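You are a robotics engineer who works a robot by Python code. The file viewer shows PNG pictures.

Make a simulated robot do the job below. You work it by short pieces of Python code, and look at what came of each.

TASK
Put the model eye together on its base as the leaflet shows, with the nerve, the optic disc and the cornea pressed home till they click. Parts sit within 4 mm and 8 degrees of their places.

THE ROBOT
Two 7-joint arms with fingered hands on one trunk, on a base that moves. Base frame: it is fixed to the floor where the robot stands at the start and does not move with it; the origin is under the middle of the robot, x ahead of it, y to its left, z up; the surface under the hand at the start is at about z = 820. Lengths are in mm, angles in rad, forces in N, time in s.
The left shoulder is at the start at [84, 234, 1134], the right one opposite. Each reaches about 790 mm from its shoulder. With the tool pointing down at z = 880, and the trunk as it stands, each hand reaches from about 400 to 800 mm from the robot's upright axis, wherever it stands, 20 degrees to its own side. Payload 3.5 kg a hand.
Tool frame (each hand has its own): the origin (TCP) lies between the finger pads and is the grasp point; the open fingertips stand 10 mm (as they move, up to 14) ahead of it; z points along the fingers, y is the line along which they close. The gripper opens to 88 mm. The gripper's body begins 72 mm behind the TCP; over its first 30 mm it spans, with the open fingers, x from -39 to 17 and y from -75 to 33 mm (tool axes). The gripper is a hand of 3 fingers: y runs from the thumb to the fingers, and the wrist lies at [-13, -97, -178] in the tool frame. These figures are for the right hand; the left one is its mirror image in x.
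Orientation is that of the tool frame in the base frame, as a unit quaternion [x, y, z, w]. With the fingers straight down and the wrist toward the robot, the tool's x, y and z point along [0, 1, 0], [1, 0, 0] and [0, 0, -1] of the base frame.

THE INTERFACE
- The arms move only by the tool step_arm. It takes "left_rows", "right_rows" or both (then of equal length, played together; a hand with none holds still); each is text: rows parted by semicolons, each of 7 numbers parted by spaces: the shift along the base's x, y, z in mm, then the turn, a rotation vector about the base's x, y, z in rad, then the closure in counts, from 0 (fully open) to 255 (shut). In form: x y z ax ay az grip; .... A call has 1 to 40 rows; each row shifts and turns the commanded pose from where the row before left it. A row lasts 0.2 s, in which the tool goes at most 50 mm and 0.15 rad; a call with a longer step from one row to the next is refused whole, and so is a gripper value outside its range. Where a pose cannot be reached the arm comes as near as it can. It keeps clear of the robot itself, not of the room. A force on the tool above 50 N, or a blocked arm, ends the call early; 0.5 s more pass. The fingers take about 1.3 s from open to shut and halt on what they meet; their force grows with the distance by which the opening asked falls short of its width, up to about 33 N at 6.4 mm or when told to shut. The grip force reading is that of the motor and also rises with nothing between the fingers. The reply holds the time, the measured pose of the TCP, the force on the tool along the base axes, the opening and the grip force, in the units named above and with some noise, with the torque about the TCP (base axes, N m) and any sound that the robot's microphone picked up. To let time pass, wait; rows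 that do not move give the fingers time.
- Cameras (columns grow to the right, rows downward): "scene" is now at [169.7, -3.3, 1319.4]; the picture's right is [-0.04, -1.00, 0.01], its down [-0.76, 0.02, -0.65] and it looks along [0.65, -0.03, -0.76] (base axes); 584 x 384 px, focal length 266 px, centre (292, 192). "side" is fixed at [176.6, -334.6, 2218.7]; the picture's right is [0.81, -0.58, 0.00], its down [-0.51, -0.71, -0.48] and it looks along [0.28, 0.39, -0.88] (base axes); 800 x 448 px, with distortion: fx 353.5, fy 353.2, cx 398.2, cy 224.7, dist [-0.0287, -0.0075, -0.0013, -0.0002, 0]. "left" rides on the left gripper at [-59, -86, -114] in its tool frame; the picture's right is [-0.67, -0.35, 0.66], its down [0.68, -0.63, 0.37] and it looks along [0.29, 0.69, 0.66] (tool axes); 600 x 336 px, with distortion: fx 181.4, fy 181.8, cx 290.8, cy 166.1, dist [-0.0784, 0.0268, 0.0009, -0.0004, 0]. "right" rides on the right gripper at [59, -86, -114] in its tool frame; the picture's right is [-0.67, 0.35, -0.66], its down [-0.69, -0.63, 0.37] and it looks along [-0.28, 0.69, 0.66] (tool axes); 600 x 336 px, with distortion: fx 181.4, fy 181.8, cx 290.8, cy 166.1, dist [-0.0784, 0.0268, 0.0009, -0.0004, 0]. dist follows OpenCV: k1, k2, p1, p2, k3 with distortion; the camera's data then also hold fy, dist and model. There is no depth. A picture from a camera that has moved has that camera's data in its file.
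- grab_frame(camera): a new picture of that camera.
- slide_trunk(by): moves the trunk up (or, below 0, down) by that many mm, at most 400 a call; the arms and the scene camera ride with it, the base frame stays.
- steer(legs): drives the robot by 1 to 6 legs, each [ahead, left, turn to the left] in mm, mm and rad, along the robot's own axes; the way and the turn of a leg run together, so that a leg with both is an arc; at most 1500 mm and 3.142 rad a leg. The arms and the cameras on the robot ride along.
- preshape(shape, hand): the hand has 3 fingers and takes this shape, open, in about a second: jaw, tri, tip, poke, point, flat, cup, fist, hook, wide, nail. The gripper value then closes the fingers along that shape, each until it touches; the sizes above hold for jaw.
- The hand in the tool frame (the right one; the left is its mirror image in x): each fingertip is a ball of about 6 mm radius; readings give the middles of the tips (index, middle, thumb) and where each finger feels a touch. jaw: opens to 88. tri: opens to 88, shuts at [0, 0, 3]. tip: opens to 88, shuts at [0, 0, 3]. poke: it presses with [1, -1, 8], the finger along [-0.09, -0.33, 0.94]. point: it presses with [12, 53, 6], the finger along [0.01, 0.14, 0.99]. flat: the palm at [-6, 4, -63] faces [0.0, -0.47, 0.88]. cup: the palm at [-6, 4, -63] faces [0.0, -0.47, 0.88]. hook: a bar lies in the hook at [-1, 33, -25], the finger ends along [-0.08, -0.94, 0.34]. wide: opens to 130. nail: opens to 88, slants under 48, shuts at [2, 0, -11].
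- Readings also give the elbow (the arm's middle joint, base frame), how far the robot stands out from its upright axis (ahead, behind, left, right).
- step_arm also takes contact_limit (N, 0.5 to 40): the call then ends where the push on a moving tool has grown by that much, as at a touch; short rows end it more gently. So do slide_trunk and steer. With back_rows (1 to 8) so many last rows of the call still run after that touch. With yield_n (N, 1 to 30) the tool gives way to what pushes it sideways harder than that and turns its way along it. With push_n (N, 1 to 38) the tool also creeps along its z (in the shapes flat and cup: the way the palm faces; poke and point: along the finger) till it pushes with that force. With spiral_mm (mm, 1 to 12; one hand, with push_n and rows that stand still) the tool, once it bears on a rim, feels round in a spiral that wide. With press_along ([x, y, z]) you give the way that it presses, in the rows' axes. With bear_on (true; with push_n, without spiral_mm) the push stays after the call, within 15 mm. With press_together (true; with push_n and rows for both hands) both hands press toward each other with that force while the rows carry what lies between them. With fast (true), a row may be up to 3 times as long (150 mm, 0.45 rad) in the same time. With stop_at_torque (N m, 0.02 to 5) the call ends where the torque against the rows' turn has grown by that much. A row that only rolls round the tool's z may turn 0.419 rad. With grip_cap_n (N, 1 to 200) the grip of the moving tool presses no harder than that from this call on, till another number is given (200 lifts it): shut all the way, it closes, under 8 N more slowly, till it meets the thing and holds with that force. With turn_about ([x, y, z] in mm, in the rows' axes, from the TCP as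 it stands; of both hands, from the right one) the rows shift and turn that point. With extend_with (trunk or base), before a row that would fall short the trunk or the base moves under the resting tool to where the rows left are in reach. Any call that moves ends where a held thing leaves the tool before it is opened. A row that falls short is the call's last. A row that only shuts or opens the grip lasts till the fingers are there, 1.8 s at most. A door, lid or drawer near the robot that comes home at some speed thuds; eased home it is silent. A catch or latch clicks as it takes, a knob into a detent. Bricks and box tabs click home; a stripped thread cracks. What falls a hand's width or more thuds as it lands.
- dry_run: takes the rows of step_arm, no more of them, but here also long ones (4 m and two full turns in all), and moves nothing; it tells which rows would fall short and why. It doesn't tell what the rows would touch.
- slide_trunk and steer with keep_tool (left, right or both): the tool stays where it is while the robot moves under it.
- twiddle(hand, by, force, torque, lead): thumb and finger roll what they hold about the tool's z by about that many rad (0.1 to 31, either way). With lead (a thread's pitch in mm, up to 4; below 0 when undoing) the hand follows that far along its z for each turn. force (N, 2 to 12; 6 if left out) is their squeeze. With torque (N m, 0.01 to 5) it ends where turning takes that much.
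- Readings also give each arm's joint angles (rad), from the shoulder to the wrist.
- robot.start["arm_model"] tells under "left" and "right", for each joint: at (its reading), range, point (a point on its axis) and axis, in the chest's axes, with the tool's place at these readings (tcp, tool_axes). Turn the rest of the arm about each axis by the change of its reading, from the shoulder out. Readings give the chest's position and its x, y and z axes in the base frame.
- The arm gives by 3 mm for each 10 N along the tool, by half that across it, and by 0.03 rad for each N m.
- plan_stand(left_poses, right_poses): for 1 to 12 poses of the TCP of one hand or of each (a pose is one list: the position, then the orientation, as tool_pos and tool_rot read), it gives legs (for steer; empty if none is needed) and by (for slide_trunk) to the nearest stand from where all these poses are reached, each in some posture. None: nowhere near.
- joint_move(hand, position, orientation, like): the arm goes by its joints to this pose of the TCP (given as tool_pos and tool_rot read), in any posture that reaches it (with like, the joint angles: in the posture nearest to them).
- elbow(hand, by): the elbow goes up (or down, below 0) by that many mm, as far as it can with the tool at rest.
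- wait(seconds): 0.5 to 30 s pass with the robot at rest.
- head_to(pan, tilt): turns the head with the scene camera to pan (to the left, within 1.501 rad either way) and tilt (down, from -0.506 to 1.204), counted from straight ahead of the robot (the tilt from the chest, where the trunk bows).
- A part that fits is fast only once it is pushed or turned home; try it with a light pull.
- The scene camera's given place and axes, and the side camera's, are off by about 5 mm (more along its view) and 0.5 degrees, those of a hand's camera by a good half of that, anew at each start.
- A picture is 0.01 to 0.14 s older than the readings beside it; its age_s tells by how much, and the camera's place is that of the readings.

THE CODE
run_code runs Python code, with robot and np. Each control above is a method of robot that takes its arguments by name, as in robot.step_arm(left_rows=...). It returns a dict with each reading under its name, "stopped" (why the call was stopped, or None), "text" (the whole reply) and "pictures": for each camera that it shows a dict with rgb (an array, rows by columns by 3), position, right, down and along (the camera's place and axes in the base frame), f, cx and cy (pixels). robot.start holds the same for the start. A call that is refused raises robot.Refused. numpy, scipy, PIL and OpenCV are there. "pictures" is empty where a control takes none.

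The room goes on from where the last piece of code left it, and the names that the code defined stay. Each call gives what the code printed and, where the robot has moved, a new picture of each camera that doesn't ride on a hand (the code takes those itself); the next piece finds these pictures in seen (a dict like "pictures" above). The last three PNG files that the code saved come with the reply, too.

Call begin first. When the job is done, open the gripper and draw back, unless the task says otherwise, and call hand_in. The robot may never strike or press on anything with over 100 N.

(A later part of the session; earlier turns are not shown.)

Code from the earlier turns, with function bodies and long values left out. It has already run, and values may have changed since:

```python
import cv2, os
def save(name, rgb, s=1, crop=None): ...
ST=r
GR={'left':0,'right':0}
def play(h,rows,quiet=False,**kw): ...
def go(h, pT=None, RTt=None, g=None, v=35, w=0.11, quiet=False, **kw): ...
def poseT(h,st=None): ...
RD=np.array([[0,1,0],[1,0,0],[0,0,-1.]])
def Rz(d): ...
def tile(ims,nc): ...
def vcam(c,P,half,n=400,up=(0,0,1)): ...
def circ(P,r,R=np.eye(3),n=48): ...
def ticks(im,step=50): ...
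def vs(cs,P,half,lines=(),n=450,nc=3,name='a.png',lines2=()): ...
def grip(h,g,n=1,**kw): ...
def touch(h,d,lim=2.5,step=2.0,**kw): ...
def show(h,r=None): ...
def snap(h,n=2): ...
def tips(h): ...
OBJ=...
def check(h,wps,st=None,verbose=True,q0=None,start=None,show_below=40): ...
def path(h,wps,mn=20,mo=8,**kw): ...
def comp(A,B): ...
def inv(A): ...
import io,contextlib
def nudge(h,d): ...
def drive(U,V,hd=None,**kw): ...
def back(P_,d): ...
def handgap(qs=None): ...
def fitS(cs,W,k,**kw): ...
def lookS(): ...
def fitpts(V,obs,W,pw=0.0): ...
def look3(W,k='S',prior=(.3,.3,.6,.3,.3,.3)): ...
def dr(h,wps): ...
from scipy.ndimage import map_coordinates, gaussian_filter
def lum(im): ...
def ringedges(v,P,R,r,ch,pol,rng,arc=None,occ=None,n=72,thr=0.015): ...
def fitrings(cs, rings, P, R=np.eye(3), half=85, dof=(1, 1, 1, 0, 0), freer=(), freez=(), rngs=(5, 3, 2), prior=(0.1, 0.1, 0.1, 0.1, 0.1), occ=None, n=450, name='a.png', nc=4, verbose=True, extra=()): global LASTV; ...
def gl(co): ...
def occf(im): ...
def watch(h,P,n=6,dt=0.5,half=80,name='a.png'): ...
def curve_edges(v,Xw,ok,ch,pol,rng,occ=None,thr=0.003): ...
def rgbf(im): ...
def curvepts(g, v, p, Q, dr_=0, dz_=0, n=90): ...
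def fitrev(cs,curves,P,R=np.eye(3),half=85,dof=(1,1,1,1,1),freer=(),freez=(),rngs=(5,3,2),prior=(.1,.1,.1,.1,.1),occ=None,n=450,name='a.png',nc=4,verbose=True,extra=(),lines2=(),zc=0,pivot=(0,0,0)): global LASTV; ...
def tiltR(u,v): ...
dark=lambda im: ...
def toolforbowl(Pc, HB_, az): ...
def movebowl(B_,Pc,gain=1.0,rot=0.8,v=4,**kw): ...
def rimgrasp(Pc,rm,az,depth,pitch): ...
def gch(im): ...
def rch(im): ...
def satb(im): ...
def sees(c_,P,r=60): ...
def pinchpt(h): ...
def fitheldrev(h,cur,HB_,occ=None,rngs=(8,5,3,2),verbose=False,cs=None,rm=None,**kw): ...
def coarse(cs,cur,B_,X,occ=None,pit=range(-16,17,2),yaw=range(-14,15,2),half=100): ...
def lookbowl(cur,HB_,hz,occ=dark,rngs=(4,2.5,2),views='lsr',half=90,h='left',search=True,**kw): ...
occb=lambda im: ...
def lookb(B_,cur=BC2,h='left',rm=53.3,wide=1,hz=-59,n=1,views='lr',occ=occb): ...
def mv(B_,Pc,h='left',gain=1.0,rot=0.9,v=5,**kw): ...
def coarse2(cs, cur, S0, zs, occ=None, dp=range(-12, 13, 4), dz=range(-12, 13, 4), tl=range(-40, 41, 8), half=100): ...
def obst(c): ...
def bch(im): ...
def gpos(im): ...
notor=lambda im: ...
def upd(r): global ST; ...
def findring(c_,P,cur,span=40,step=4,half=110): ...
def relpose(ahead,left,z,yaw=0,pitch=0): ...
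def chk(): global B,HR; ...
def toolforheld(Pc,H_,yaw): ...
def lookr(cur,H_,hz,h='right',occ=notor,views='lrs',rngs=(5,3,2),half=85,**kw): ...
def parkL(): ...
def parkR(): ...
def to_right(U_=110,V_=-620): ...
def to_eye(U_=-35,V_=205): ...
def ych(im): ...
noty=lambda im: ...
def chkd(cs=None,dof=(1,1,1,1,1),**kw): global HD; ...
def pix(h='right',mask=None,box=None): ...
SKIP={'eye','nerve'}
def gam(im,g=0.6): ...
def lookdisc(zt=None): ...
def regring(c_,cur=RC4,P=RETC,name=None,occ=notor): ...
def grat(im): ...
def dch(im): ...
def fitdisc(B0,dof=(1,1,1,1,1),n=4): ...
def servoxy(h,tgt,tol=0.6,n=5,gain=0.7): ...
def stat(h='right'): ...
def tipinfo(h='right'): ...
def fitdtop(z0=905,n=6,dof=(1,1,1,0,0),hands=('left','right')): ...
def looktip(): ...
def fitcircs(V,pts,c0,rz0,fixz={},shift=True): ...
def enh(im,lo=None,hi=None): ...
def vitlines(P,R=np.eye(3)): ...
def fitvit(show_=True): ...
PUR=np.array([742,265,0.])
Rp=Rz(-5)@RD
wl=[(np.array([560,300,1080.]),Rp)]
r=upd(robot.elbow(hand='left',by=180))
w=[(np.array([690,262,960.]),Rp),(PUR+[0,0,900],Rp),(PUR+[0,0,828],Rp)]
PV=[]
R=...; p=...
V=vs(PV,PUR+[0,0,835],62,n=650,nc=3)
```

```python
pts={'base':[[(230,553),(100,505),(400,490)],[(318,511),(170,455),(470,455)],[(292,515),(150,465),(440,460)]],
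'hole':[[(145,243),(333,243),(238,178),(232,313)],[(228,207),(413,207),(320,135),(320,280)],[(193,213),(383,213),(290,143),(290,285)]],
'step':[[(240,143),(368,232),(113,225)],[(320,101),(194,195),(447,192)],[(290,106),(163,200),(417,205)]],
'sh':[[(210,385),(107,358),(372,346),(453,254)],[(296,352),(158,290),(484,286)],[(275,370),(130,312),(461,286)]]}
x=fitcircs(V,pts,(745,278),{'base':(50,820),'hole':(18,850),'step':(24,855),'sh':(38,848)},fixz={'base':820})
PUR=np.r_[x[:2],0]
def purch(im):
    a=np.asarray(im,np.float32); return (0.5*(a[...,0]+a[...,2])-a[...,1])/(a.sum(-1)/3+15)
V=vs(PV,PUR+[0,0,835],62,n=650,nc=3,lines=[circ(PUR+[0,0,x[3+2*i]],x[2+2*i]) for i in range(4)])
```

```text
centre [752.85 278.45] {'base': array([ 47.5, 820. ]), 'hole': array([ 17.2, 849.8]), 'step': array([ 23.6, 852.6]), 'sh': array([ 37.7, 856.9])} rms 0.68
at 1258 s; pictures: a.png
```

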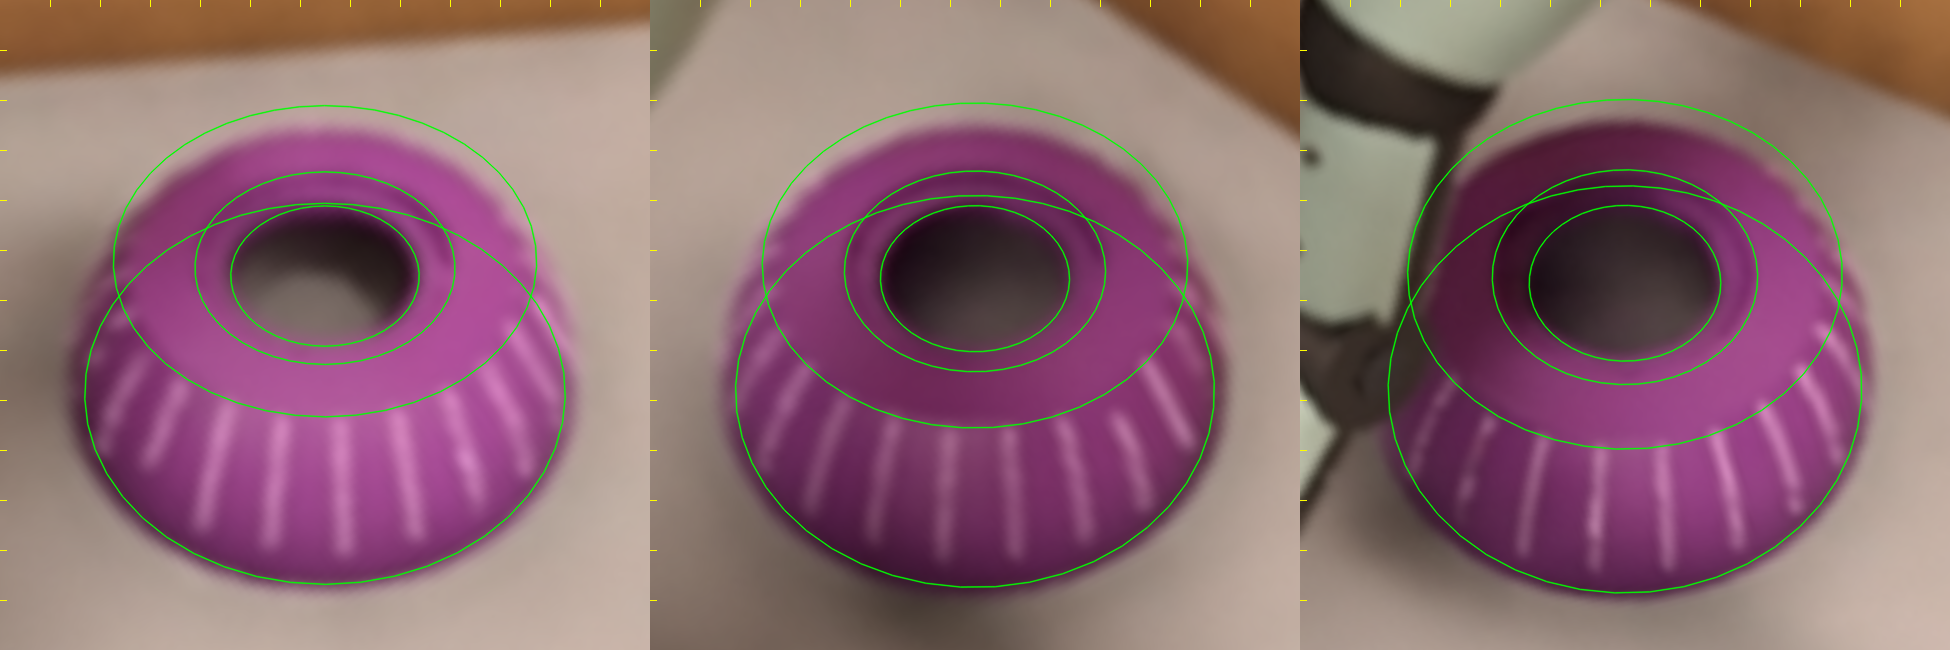

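```python
def purch(im):
    a=gaussian_filter(np.asarray(im,np.float32),(1.5,1.5,0)); return (0.5*(a[...,0]+a[...,2])-a[...,1])/(a.sum(-1)/3+15)
PC=[dict(r=49,z=0,ch=purch,pol=1,arc=(0.25,1),thr=0.002),dict(r=36,z=30,ch=purch,pol=1,arc=(-1,-0.55),thr=0.002),dict(r=17.3,z=30,ch=purch,pol=-1,arc=(0.0,1),thr=0.002)]
Bp=fitrev(PV,PC,PUR+[0,0,820],dof=(1,1,0,0,0),freer=[0,1,2],freez=[1,2],half=62,n=650,zc=15,nc=3,rngs=(4,3,2),prior=(.02,)*5)
print(Bp)
```

```text
fit [753.69 278.98 820.  ] axis deg [0. 0.] r [np.float64(48.8), np.float64(36.9), np.float64(15.8)] z [np.float64(0.0), np.float64(29.5), np.float64(28.1)] med px 0.19 n [112, 111, 111]
(array([753.69, 278.98, 820.  ]), array([[1., 0., 0.],
       [0., 1., 0.],
       [0., 0., 1.]]))
at 1258 s; pictures: a.png
```

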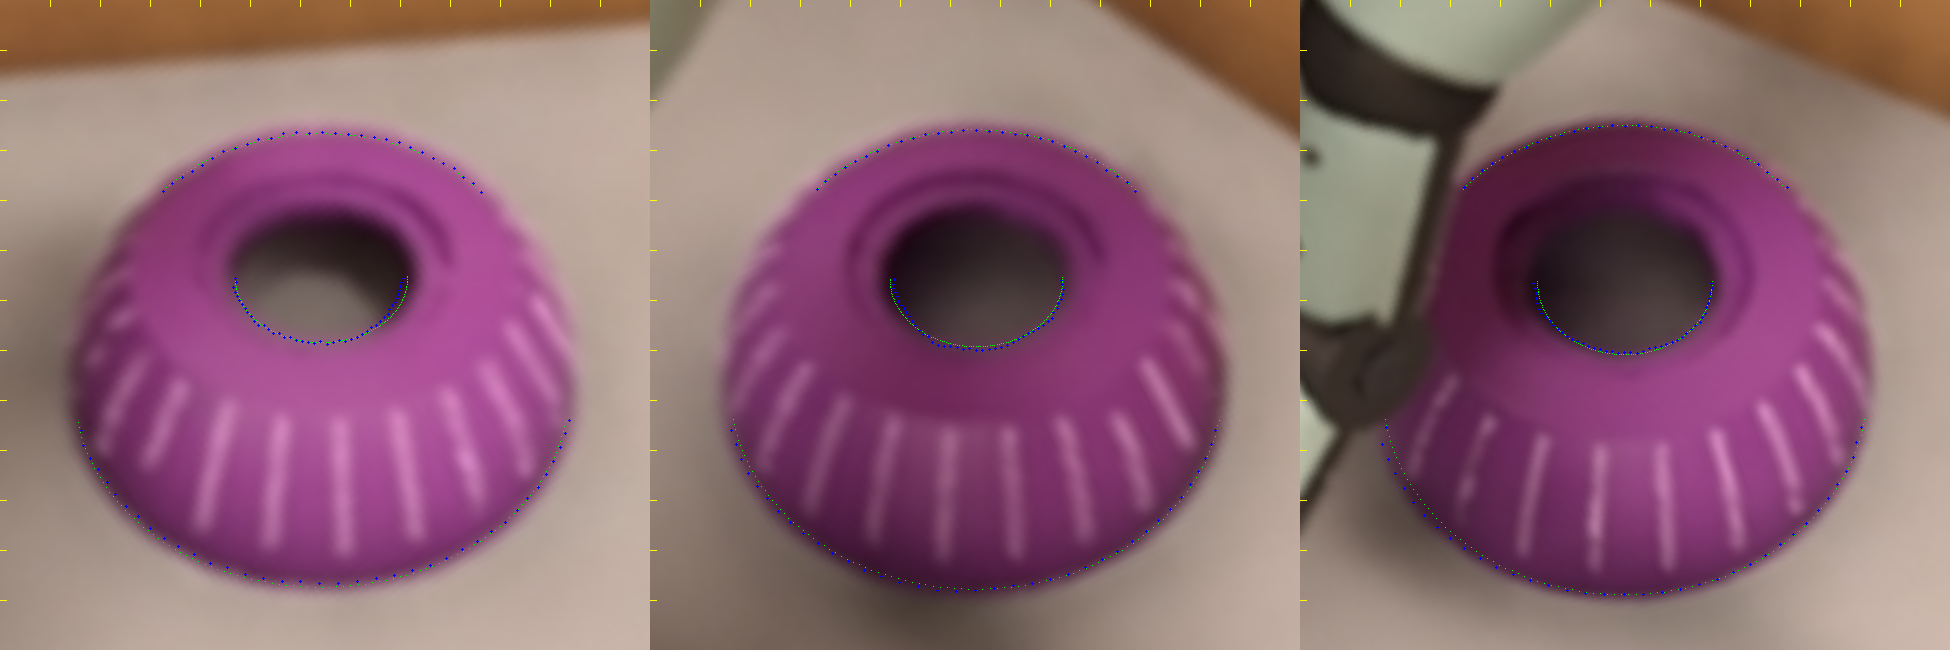

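```python
PC=[dict(r=48.8,z=0,ch=purch,pol=1,arc=(0.25,1),thr=0.002),dict(r=36.9,z=29.5,ch=purch,pol=1,arc=(-1,-0.55),thr=0.002),dict(r=15.8,z=28.1,ch=purch,pol=-1,arc=(0.0,1),thr=0.002)]
PUR=np.array([753.7,279.0,0]); OBJ['purple']=[753.7,279,50,852]
pt=PUR-Rp@np.array([1.2,0,0])
w=[(pt+[0,0,870],Rp),(pt+[0,0,827],Rp)]
check('left',w); dr('left',w)
```

```text
[754. 278. 870.] ik 0.000 {} elb [ 376.  358. 1084.] q [ 1.31  0.56 -0.9   0.67  1.3  -1.02  0.55]
[754. 278. 827.] ik 0.002 {'ftable': (-3, 'finger')} elb [ 376.  334. 1069.] q [ 1.29  0.47 -0.91  0.49  1.29 -0.89  0.42]
every row is in reach
at 1258 s; pictures: scene, side
```

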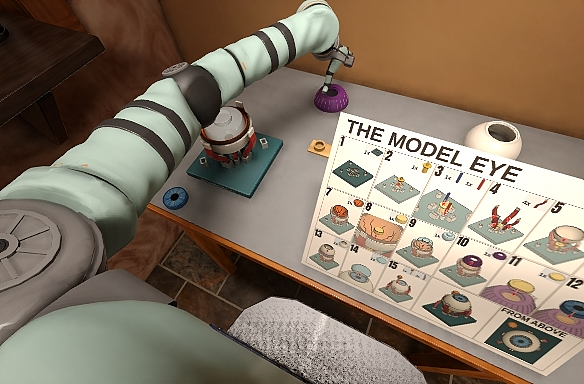

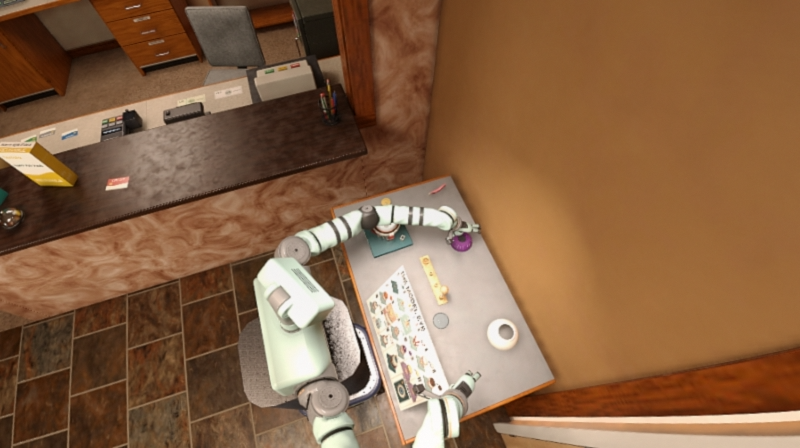

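```python
go('left',pt+[0,0,868],Rp,g=25,v=12,quiet=True); go('left',pt+[0,0,838],Rp,v=6,quiet=True,contact_limit=2.5); show('left')
upd(robot.wait(seconds=0.5))
def lookp(B0,dof=(1,1,1,1,1),cs=None,h='left',**kw):
    cs=cs or [snap(h,3)]
    B_=fitrev(cs,PC,*B0,dof=dof,half=80,n=700,zc=15,rngs=(4,3,2),prior=(.05,)*5,occ=notor,lines2=[circ(t,6) for t in tips(h)],**kw)
    H_=comp(inv(poseT(h)),B_); print('  in tool',H_[0],H_[1][:,2],'tips in part',[np.round([np.hypot(*x[:2]),x[2]],1).tolist() for x in (np.array(tips(h))-B_[0])@B_[1]],ST.get(h+'_touch'))
    return B_,H_
Bp,Hp=lookp((PUR+[0,0,820],np.eye(3)),dof=(1,1,0,0,0)); print(ST['left_fingertips'],ST['left_elbow'])
```

```text
left T [753.36 279.06 837.8 ] F [ 0.45  0.24 -0.7 ] open 119.6 gf 0.1 elb [ 376.  346. 1071.]  
fit [755.85 278.2  820.  ] axis deg [0. 0.] r [np.float64(48.8), np.float64(36.9), np.float64(15.8)] z [np.float64(0.0), np.float64(29.5), np.float64(28.1)] med px 0.13 n [15]
  in tool [-0.27  2.33 17.82] [-0.    0.01 -1.  ] tips in part [[61.3, 25.1], [63.1, 24.3], [67.3, 25.0]] None
[[-5.3, 63.6, -6.9], [10.0, 64.7, -6.1], [-0.3, -64.8, -7.6]] [458.1, 226.1, 1071.3]
at 1262 s; pictures: scene, side, a.png
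```

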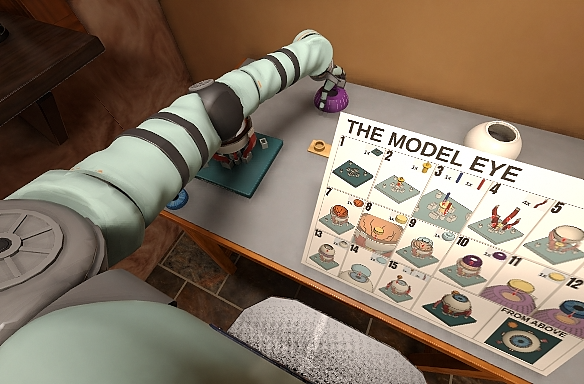

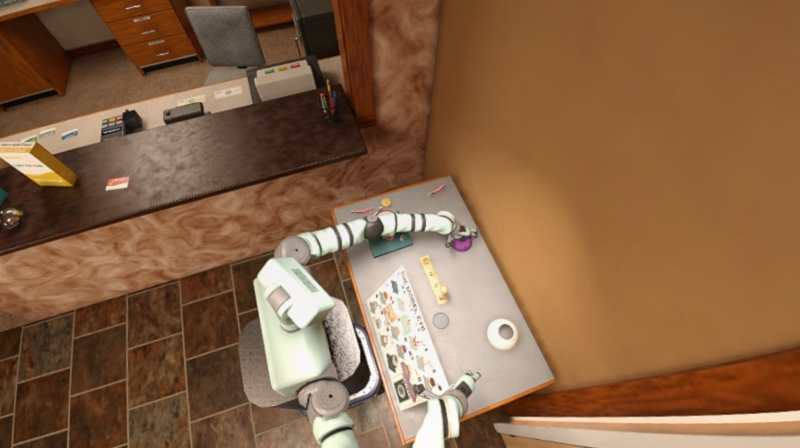

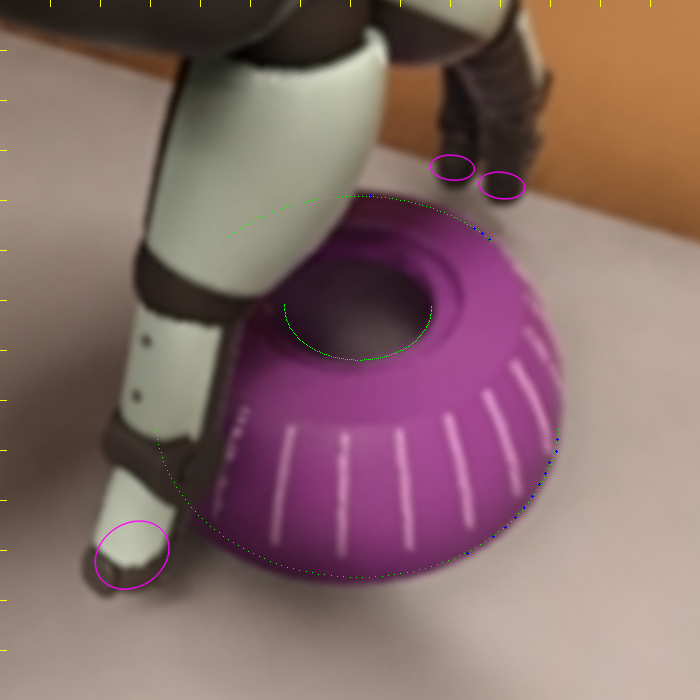

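```python
def occp(im):
    a=np.asarray(im,np.float32); m=((a[...,1]>a[...,0]-4)|((lum(im)<0.24)&(purch(im)<0.06))).astype(np.uint8)
    return cv2.dilate(cv2.erode(m,np.ones((5,5))),np.ones((9,9)))
def lookp(B0,dof=(1,1,1,1,1),cs=None,h='left',**kw):
    cs=cs or [snap(h,3)]
    B_=fitrev(cs,PC,*B0,dof=dof,half=80,n=700,zc=15,rngs=(4,3,2),prior=(.05,)*5,occ=occp,lines2=[circ(t,6) for t in tips(h)],**kw)
    H_=comp(inv(poseT(h)),B_); print('  in tool',H_[0],H_[1][:,2],'tips in part',[np.round([np.hypot(*x[:2]),x[2]],1).tolist() for x in (np.array(tips(h))-B_[0])@B_[1]],ST.get(h+'_touch'))
    return B_,H_
go('left',pt+[1,-0.5,828.5],Rp,g=35,v=4,quiet=True,contact_limit=2.5); show('left')
upd(robot.wait(seconds=0.5))
Bp,Hp=lookp((PUR+[0,0,820],np.eye(3)),dof=(1,1,0,0,0)); print(ST['left_fingertips'],ST['left_elbow'])
```

```text
left T [754.67 276.73 829.3 ] F [-0.3   0.33 -0.2 ] open 112.4 gf 0.1 elb [ 377.  330. 1068.]  
fit [754.69 278.54 820.  ] axis deg [0. 0.] r [np.float64(48.8), np.float64(36.9), np.float64(15.8)] z [np.float64(0.0), np.float64(29.5), np.float64(28.1)] med px 0.6 n [78]
  in tool [1.9  0.06 9.11] [ 0.01 -0.   -1.  ] tips in part [[62.8, 14.1], [62.5, 13.4], [62.0, 15.5]] None
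[[-5.1, 62.4, -5.3], [9.4, 62.1, -4.5], [-1.1, -61.9, -6.1]] [455.3, 210.4, 1067.5]
at 1264 s; pictures: scene, side, a.png
```

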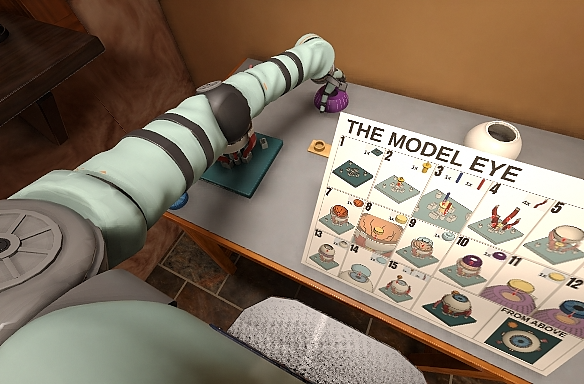

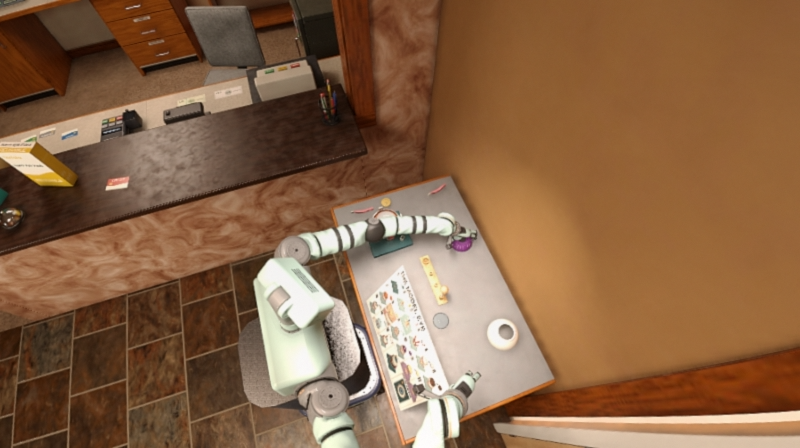

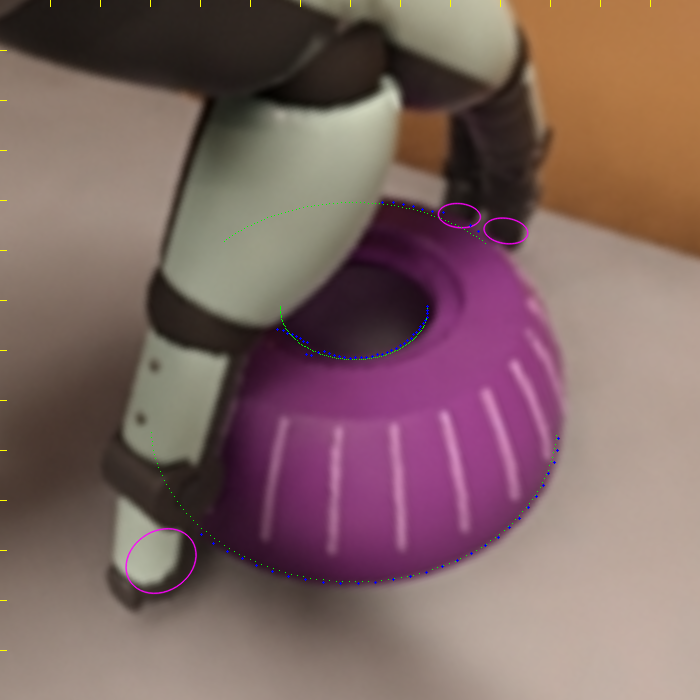

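```python
nudge('left',[0,0.3,-1.8]); show('left')
grip('left',100,1,grip_cap_n=4.5); grip('left',100,4); show('left'); print(ST['left_fingertips'])
Bp,Hp=lookp(Bp)
```

```text
left T [753.18 277.55 826.4 ] F [ 0.08  0.44 -0.1 ] open 112.4 gf 0.0 elb [ 375.  332. 1066.]  ['left_mean force: [0.18, -0.08, -0.49]', 'right_mean force: [-0.26, 0.08, 0.15]']
left T [755.03 276.94 828.8 ] F [-0.69 -0.83  3.5 ] open 91.0 gf 4.6 elb [ 374.  331. 1073.]  ['left_mean force: [-0.61, -0.37, 4.15]', 'left_touch: [[-4.5, 42.7, -9.2], [8.1, 52.8, 7.4], [1.3, -48.2, -3.0]]', 'right_mean force: [-0.2, -0.04, 0.16]']
[[-4.6, 50.9, 2.0], [10.3, 51.5, 2.2], [-0.3, -54.0, -0.6]]
fit [753.39 279.19 822.83] axis deg [-2.23 -0.37] r [np.float64(48.8), np.float64(36.9), np.float64(15.8)] z [np.float64(0.0), np.float64(29.5), np.float64(28.1)] med px 0.18 n [67]
  in tool [ 2.07 -1.83  5.98] [-0.   -0.04 -1.  ] tips in part [[53.3, 2.1], [54.1, 1.8], [51.9, 8.5]] [[-4.5, 42.7, -9.2], [8.1, 52.8, 7.4], [1.3, -48.2, -3.0]]
at 1267 s; pictures: scene, side, a.png
```

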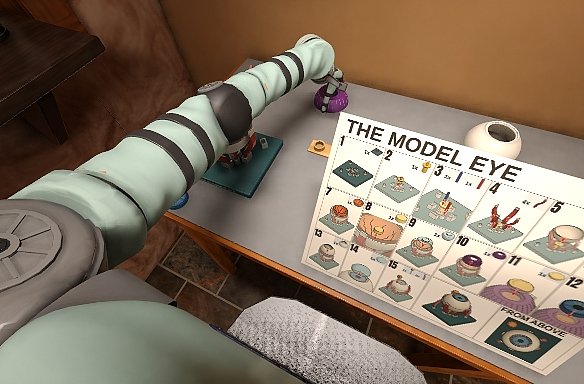

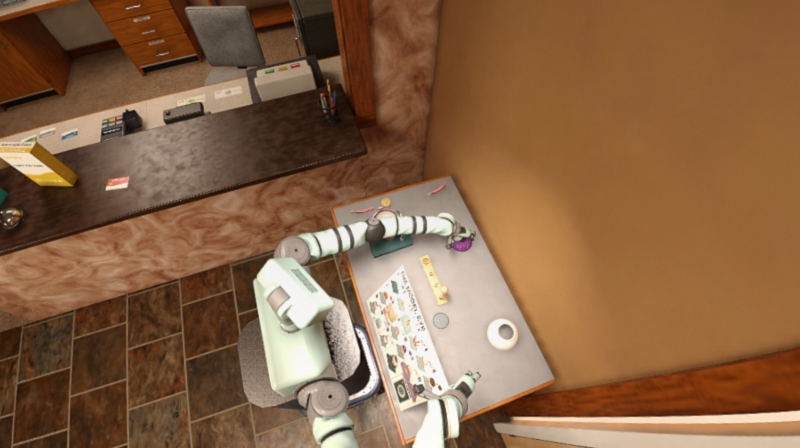

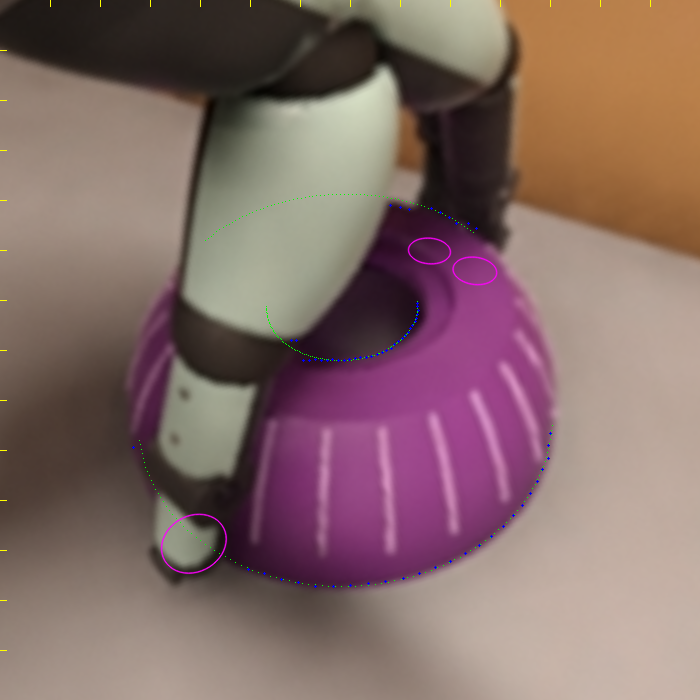

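```python
go('left',poseT('left')[0]+[0,0,7],v=2,quiet=True); upd(robot.wait(seconds=0.5)); show('left'); print(ST['left_fingertips'])
Bp,Hp=lookp(comp(poseT('left'),Hp),name='b.png')
upd(robot.wait(seconds=3)); show('left'); print(ST['left_fingertips'])
Bp,Hp=lookp(comp(poseT('left'),Hp))
```

```text
left T [754.03 277.48 833.9 ] F [-0.11  0.38 -0.4 ] open 90.6 gf 5.1 elb [ 376.  336. 1069.]  ['left_mean force: [0.22, -0.17, -0.26]', 'left_touch: [[-4.8, 43.1, -8.7], [9.2, 46.9, 4.3], [0.9, -48.1, -2.3]]', 'right_mean force: [0.4, 0.2, 0.34]']
[[-4.6, 50.9, 2.0], [10.0, 51.5, 3.9], [-0.3, -54.0, -0.6]]
fit [752.48 278.93 828.69] axis deg [-1.73 -0.05] r [np.float64(48.8), np.float64(36.9), np.float64(15.8)] z [np.float64(0.0), np.float64(29.5), np.float64(28.1)] med px 0.17 n [68]
  in tool [ 1.29 -1.65  5.23] [ 0.   -0.03 -1.  ] tips in part [[53.0, 1.5], [53.9, -0.4], [52.2, 7.5]] [[-4.8, 43.1, -8.7], [9.2, 46.9, 4.3], [0.9, -48.1, -2.3]]
left T [754.06 277.39 833.8 ] F [-0.12  0.07 -0.3 ] open 90.6 gf 4.8 elb [ 376.  336. 1069.]  ['left_mean force: [0.07, -0.1, -0.54]', 'left_touch: [[-6.0, 43.3, -8.5], [8.9, 46.8, 3.7], [0.2, -48.3, -0.3]]', 'right_mean force: [0.12, 0.11, 0.0]']
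[[-5.8, 51.0, 1.9], [10.0, 51.5, 3.9], [0.5, -52.2, 0.1]]
fit [752.87 278.83 828.1 ] axis deg [-1.68 -0.35] r [np.float64(48.8), np.float64(36.9), np.float64(15.8)] z [np.float64(0.0), np.float64(29.5), np.float64(28.1)] med px 0.19 n [66]
  in tool [ 1.3  -1.29  5.71] [-0.   -0.03 -1.  ] tips in part [[52.9, 2.2], [53.5, 0.1], [50.7, 7.2]] [[-6.0, 43.3, -8.5], [8.9, 46.8, 3.7], [0.2, -48.3, -0.3]]
at 1272 s; pictures: scene, side, b.png, a.png
```

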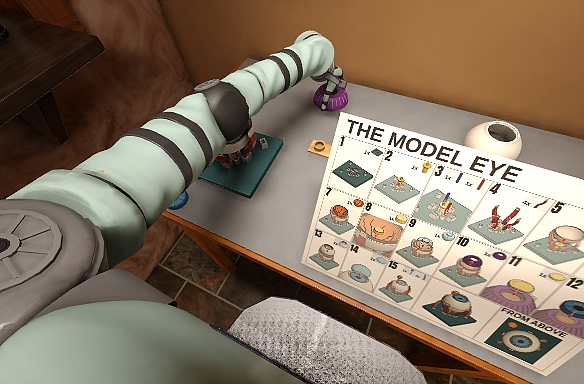

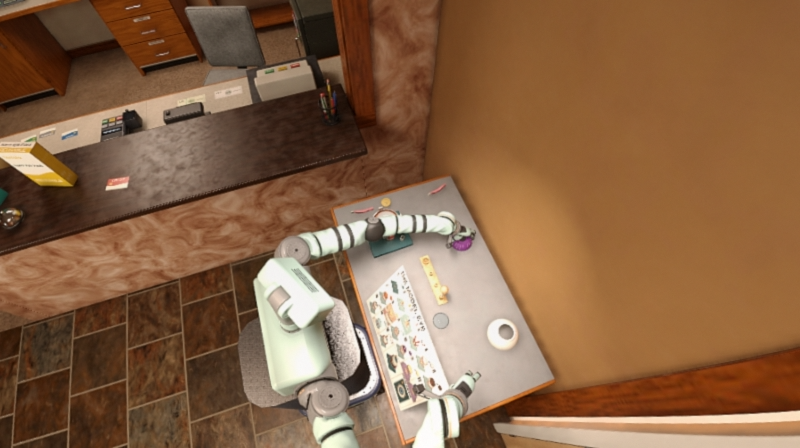

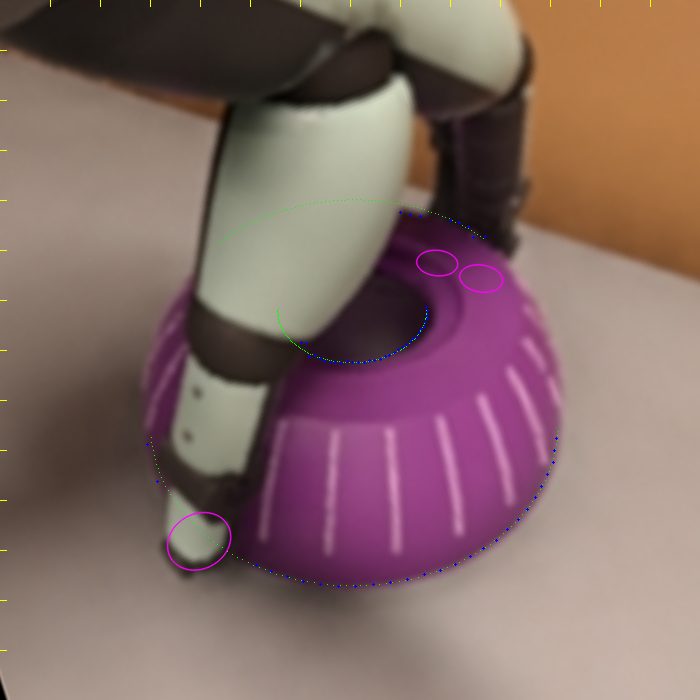

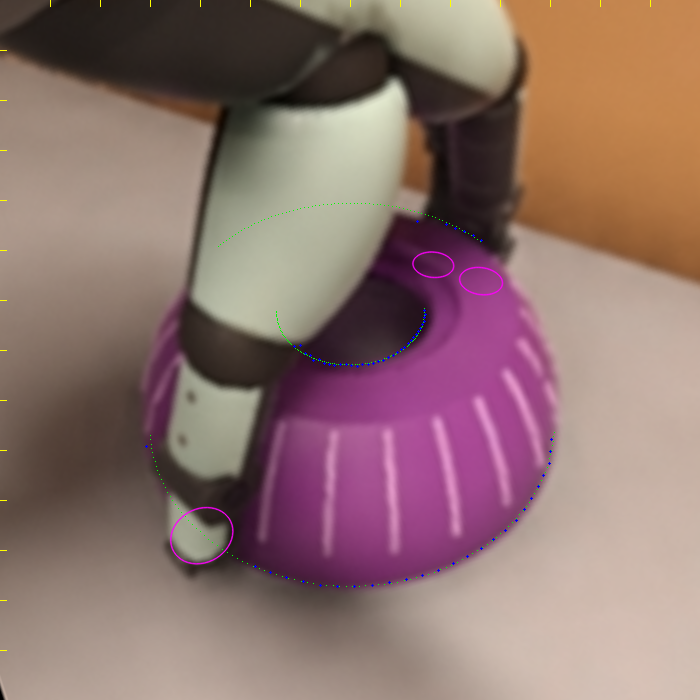

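```python
w=[(np.array([700,278,842.]),Rp),(np.array([645,280,845.]),Rp)]
check('left',w)
for p,R in w:
    go('left',p,R,v=10,quiet=True,contact_limit=4); upd(robot.wait(seconds=0.5)); show('left')
    Bp,Hp=lookp(comp(poseT('left'),Hp))
```

```text
[700. 278. 842.] ik 0.000 {'mE': (36, 'fore'), 'eye': (25, 'fore'), 'ftable': (6, 'finger')} elb [ 343.  420. 1055.] q [ 1.13  0.73 -0.93  1.11  1.18 -1.08  0.85]
[645. 280. 845.] ik 0.000 {'mE': (33, 'fore'), 'eye': (21, 'fore'), 'ftable': (13, 'finger')} elb [ 312.  465. 1052.] q [ 1.02  0.89 -0.93  1.46  1.12 -1.17  1.07]
left T [699.55 277.71 841.  ] F [-1.04  0.01 -0.8 ] open 90.1 gf 5.2 elb [ 345.  422. 1061.]  ['left_mean force: [-0.04, 0.0, -0.28]', 'left_touch: [[-5.4, 43.8, -5.0], [9.0, 46.3, 4.0], [-0.3, -48.2, -2.8]]', 'right_mean force: [0.08, 0.0, 0.02]']
fit [697.41 278.99 833.05] axis deg [0.4  3.56] r [np.float64(48.8), np.float64(36.9), np.float64(15.8)] z [np.float64(0.0), np.float64(29.5), np.float64(28.1)] med px 0.23 n [63]
  in tool [ 1.09 -2.22  7.96] [ 0.06 -0.   -1.  ] tips in part [[52.9, 5.3], [54.4, 4.4], [50.8, 8.1]] [[-5.4, 43.8, -5.0], [9.0, 46.3, 4.0], [-0.3, -48.2, -2.8]]
left T [643.91 280.1  844.8 ] F [ 0.62 -0.34 -0.4 ] open 90.2 gf 4.4 elb [ 313.  465. 1057.]  ['left_mean force: [-0.01, 0.08, -0.54]', 'left_touch: [[-4.8, 43.6, -2.9], [9.2, 46.4, 3.5], [-0.2, -47.9, -3.0]]', 'right_mean force: [0.16, -0.11, 0.19]']
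fit [640.93 281.45 836.54] axis deg [0.49 4.72] r [np.float64(48.8), np.float64(36.9), np.float64(15.8)] z [np.float64(0.0), np.float64(29.5), np.float64(28.1)] med px 0.14 n [41]
  in tool [ 1.11 -3.05  8.27] [ 0.08 -0.   -1.  ] tips in part [[53.5, 5.7], [55.2, 5.0], [50.0, 8.4]] [[-4.8, 43.6, -2.9], [9.2, 46.4, 3.5], [-0.2, -47.9, -3.0]]
at 1279 s; pictures: scene, side, a.png
```

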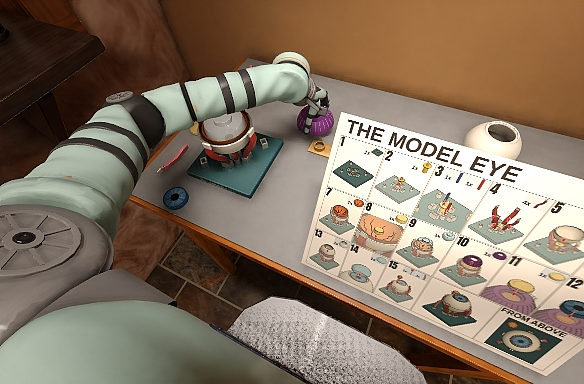

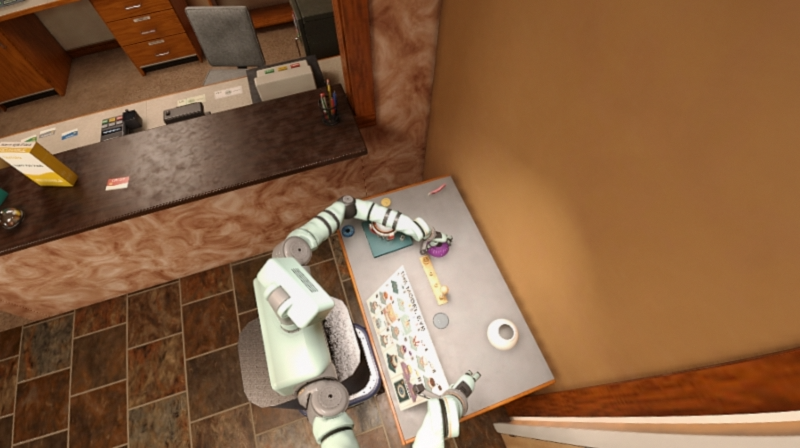

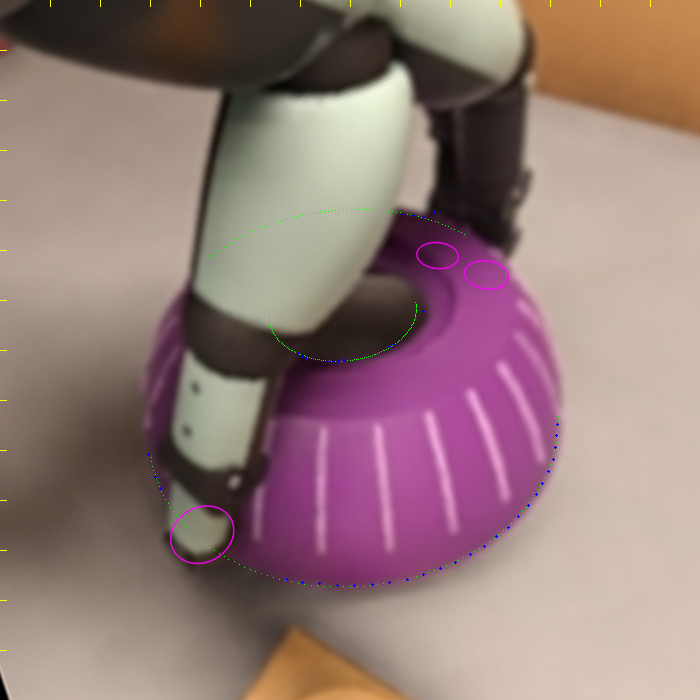

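```python
go('left',np.array([645,280,838.]),v=4,quiet=True,contact_limit=3)
for i in range(3):
    upd(robot.wait(seconds=3)); 
    with contextlib.redirect_stdout(io.StringIO()): Bp,Hp=lookp(comp(poseT('left'),Hp))
    print(round(ST['time']),Bp[0],Hp[0],Hp[1][:,2],ST.get('left_touch'),ST['left_opening'],ST['left_finger_force'],ST['left_fingertips'])
```

```text
1283 [646.09 280.97 828.16] [ 1.76 -1.11 10.74] [ 0.07 -0.04 -1.  ] [[-4.5, 44.0, -3.1], [9.2, 46.4, 3.2], [0.1, -46.8, -3.6]] 90.2 4.4 [[-6.5, 49.8, 1.8], [10.0, 51.5, 3.9], [-0.1, -53.0, -0.1]]
1286 [645.8  280.66 829.64] [ 1.41 -1.39  9.27] [ 0.1  -0.   -0.99] [[-4.6, 46.4, -1.0], [9.2, 47.2, 3.8], [0.8, -47.7, -0.1]] 84.0 4.8 [[-5.2, 51.0, 1.5], [9.8, 51.1, 2.0], [-0.6, -51.4, 1.1]]
1289 [646.64 280.68 828.86] [ 1.51 -0.55 10.04] [ 0.1  -0.02 -0.99] [[-4.7, 46.3, -1.3], [8.6, 47.4, 3.8], [1.3, -46.9, 0.6]] 84.0 4.2 [[-5.2, 51.0, 1.5], [9.8, 51.1, 2.0], [-0.6, -51.4, 1.1]]
at 1289 s; pictures: scene, side, a.png
```

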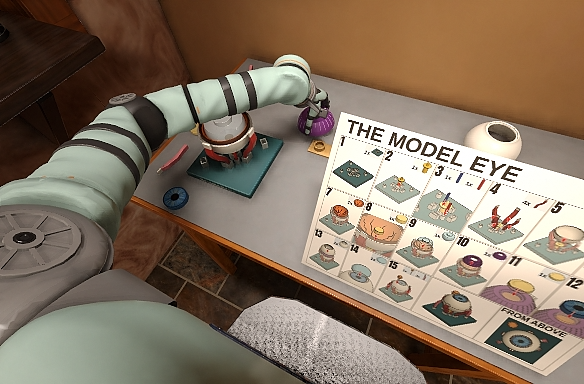

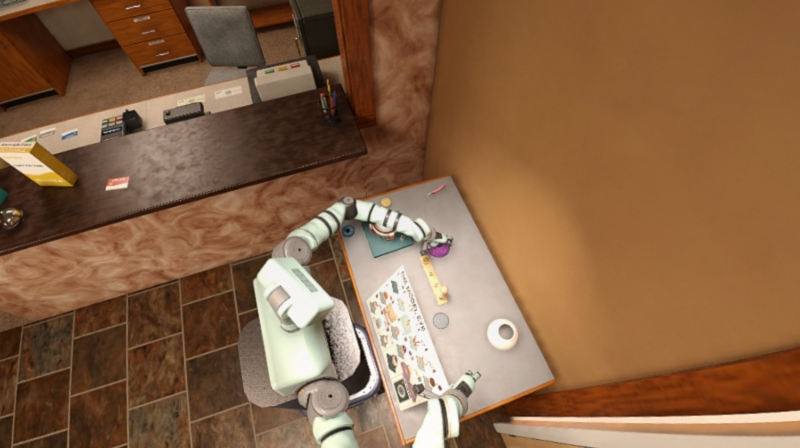

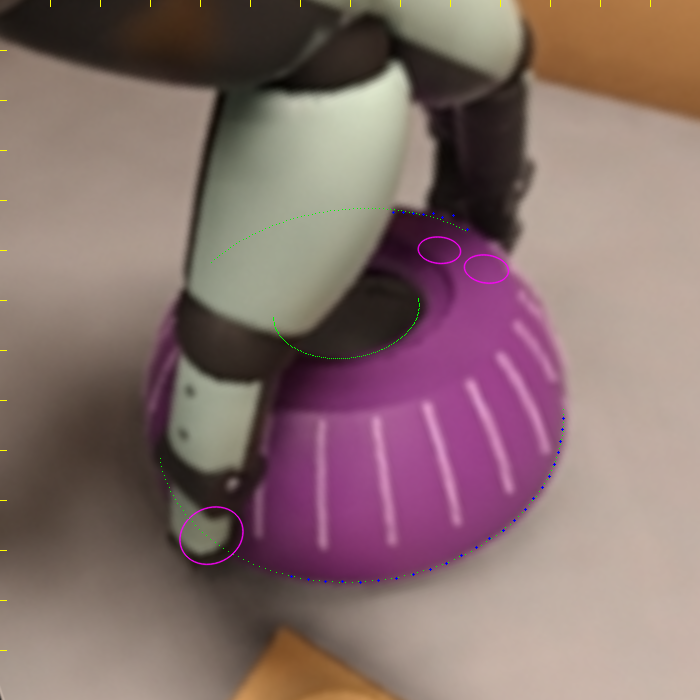

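```python
def toolview(h,Pt,half=80,n=700,k=3):
    c=snap(h,k); T=poseT(h); return vcam(c,T[0]+T[1]@np.array(Pt,float),half,n)
def shift(a,b,box):
    x0,y0,x1,y1=box; A=lum(a['rgb']).astype(np.float32); B=lum(b['rgb']).astype(np.float32)
    m=cv2.matchTemplate(B[y0-25:y1+25,x0-25:x1+25],A[y0:y1,x0:x1],cv2.TM_CCOEFF_NORMED); j,i=np.unravel_index(m.argmax(),m.shape); return (i-25,j-25,round(float(m.max()),3))
v0=toolview('left',[0,0,-5])
for i in range(3):
    upd(robot.wait(seconds=3.3)); v1=toolview('left',[0,0,-5])
    print(round(ST['time']),'stripes',shift(v0,v1,(300,390,480,570)),'right',shift(v0,v1,(470,300,580,500)),'thumb',shift(v0,v1,(180,90,400,250)),ST.get('left_touch'),ST['left_opening'],ST['left_finger_force'])
save('a.png',tile([ticks(v0['rgb']),ticks(v1['rgb'])],2))
```

```text
1292 stripes (np.int64(0), np.int64(0), 1.0) right (np.int64(0), np.int64(0), 1.0) thumb (np.int64(0), np.int64(0), 1.0) [[-5.0, 45.9, -0.7], [9.0, 46.2, 3.5], [-0.2, -47.7, -0.2]] 84.0 4.9
1295 stripes (np.int64(1), np.int64(5), 0.983) right (np.int64(-1), np.int64(5), 0.981) thumb (np.int64(0), np.int64(0), 0.999) [[-5.7, 43.7, -4.2], [9.4, 46.6, 4.2], [-0.2, -49.0, 0.6]] 82.4 4.7
1298 stripes (np.int64(1), np.int64(5), 0.983) right (np.int64(-1), np.int64(5), 0.981) thumb (np.int64(0), np.int64(1), 0.999) [[-5.2, 44.5, -3.0], [8.9, 45.8, 3.6], [0.5, -47.5, -0.7]] 82.4 5.0
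at 1298 s; pictures: scene, side, a.png
```

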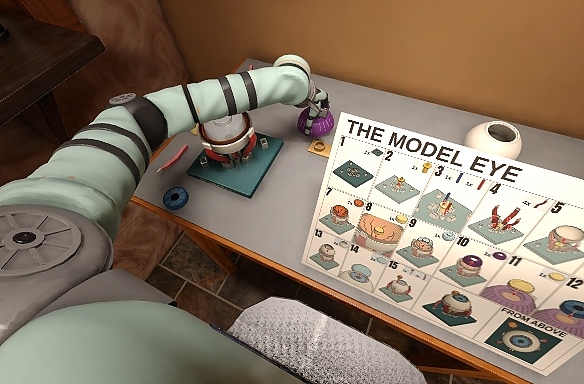

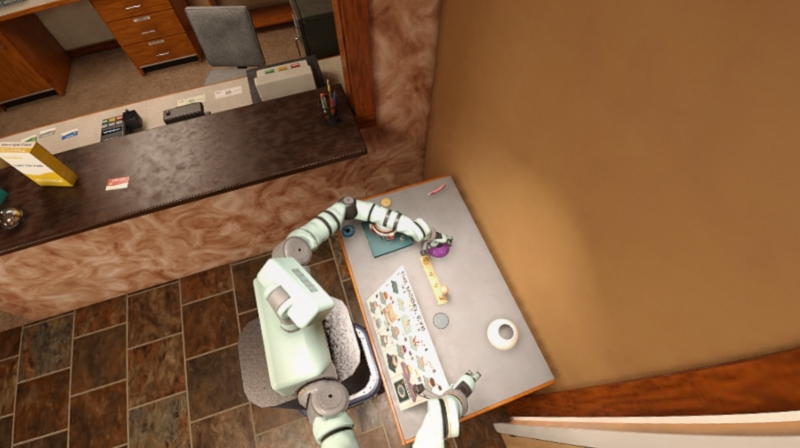

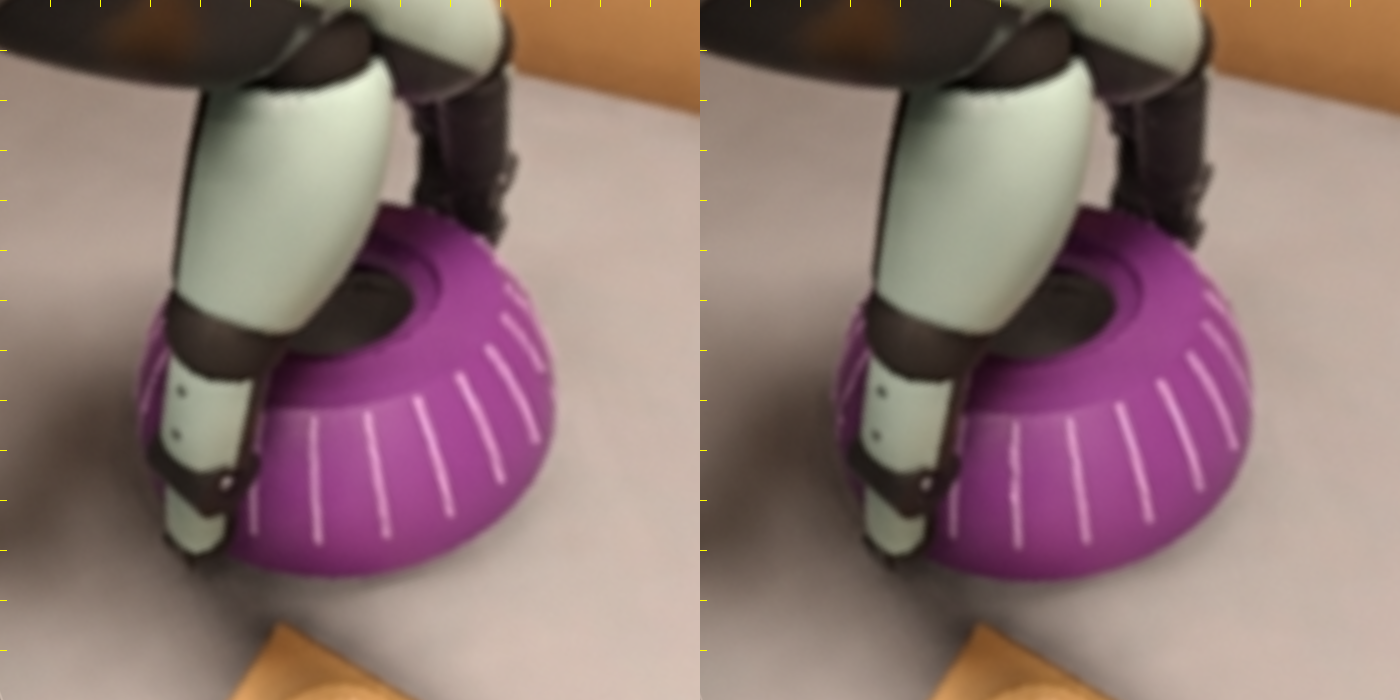

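```python
r=touch('left',[0,0,-12],lim=1.5,step=1.0)
play('left',[[0]*6+[75],[0]*6+[60],[0]*6+[45],[0]*6+[25],[0]*6+[25]],quiet=True); show('left')
go('left',np.array([645,280,870.]),v=8,quiet=True); go('left',np.array([640,280,915.]),g=10,v=15,quiet=True)
upd(robot.wait(seconds=0.5))
Bp,Hp=lookp((np.array([645,280,820.]),np.eye(3)),dof=(1,1,0,0,0))
```

```text
left T [647.64 279.84 832.3 ] F [-0.01 -1.04  0.2 ] open 82.4 gf 4.2 elb [ 311.  461. 1051.] STOP stopped in row 10 (left hand): the force on the tool changed by as much as was asked; the commanded pose now lies on the row's line, as far along as t ['left_touch: [[-5.4, 44.2, -4.4], [9.0, 47.5, 4.2], [1.3, -47.7, -0.8]]']
left T [647.61 279.94 832.2 ] F [-0.06  0.19 -0.1 ] open 118.4 gf 0.1 elb [ 314.  462. 1049.]  ['left_mean force: [-0.14, -0.02, 0.06]', 'right_mean force: [-0.03, -0.04, -0.16]']
fit [645.57 283.13 820.  ] axis deg [0. 0.] r [np.float64(48.8), np.float64(36.9), np.float64(15.8)] z [np.float64(0.0), np.float64(29.5), np.float64(28.1)] med px 0.39 n [109]
  in tool [ 4.38  6.31 94.57] [-0. -0. -1.] tips in part [[62.8, 104.7], [63.6, 103.5], [75.6, 104.7]] None
at 1306 s; pictures: scene, side, a.png
```

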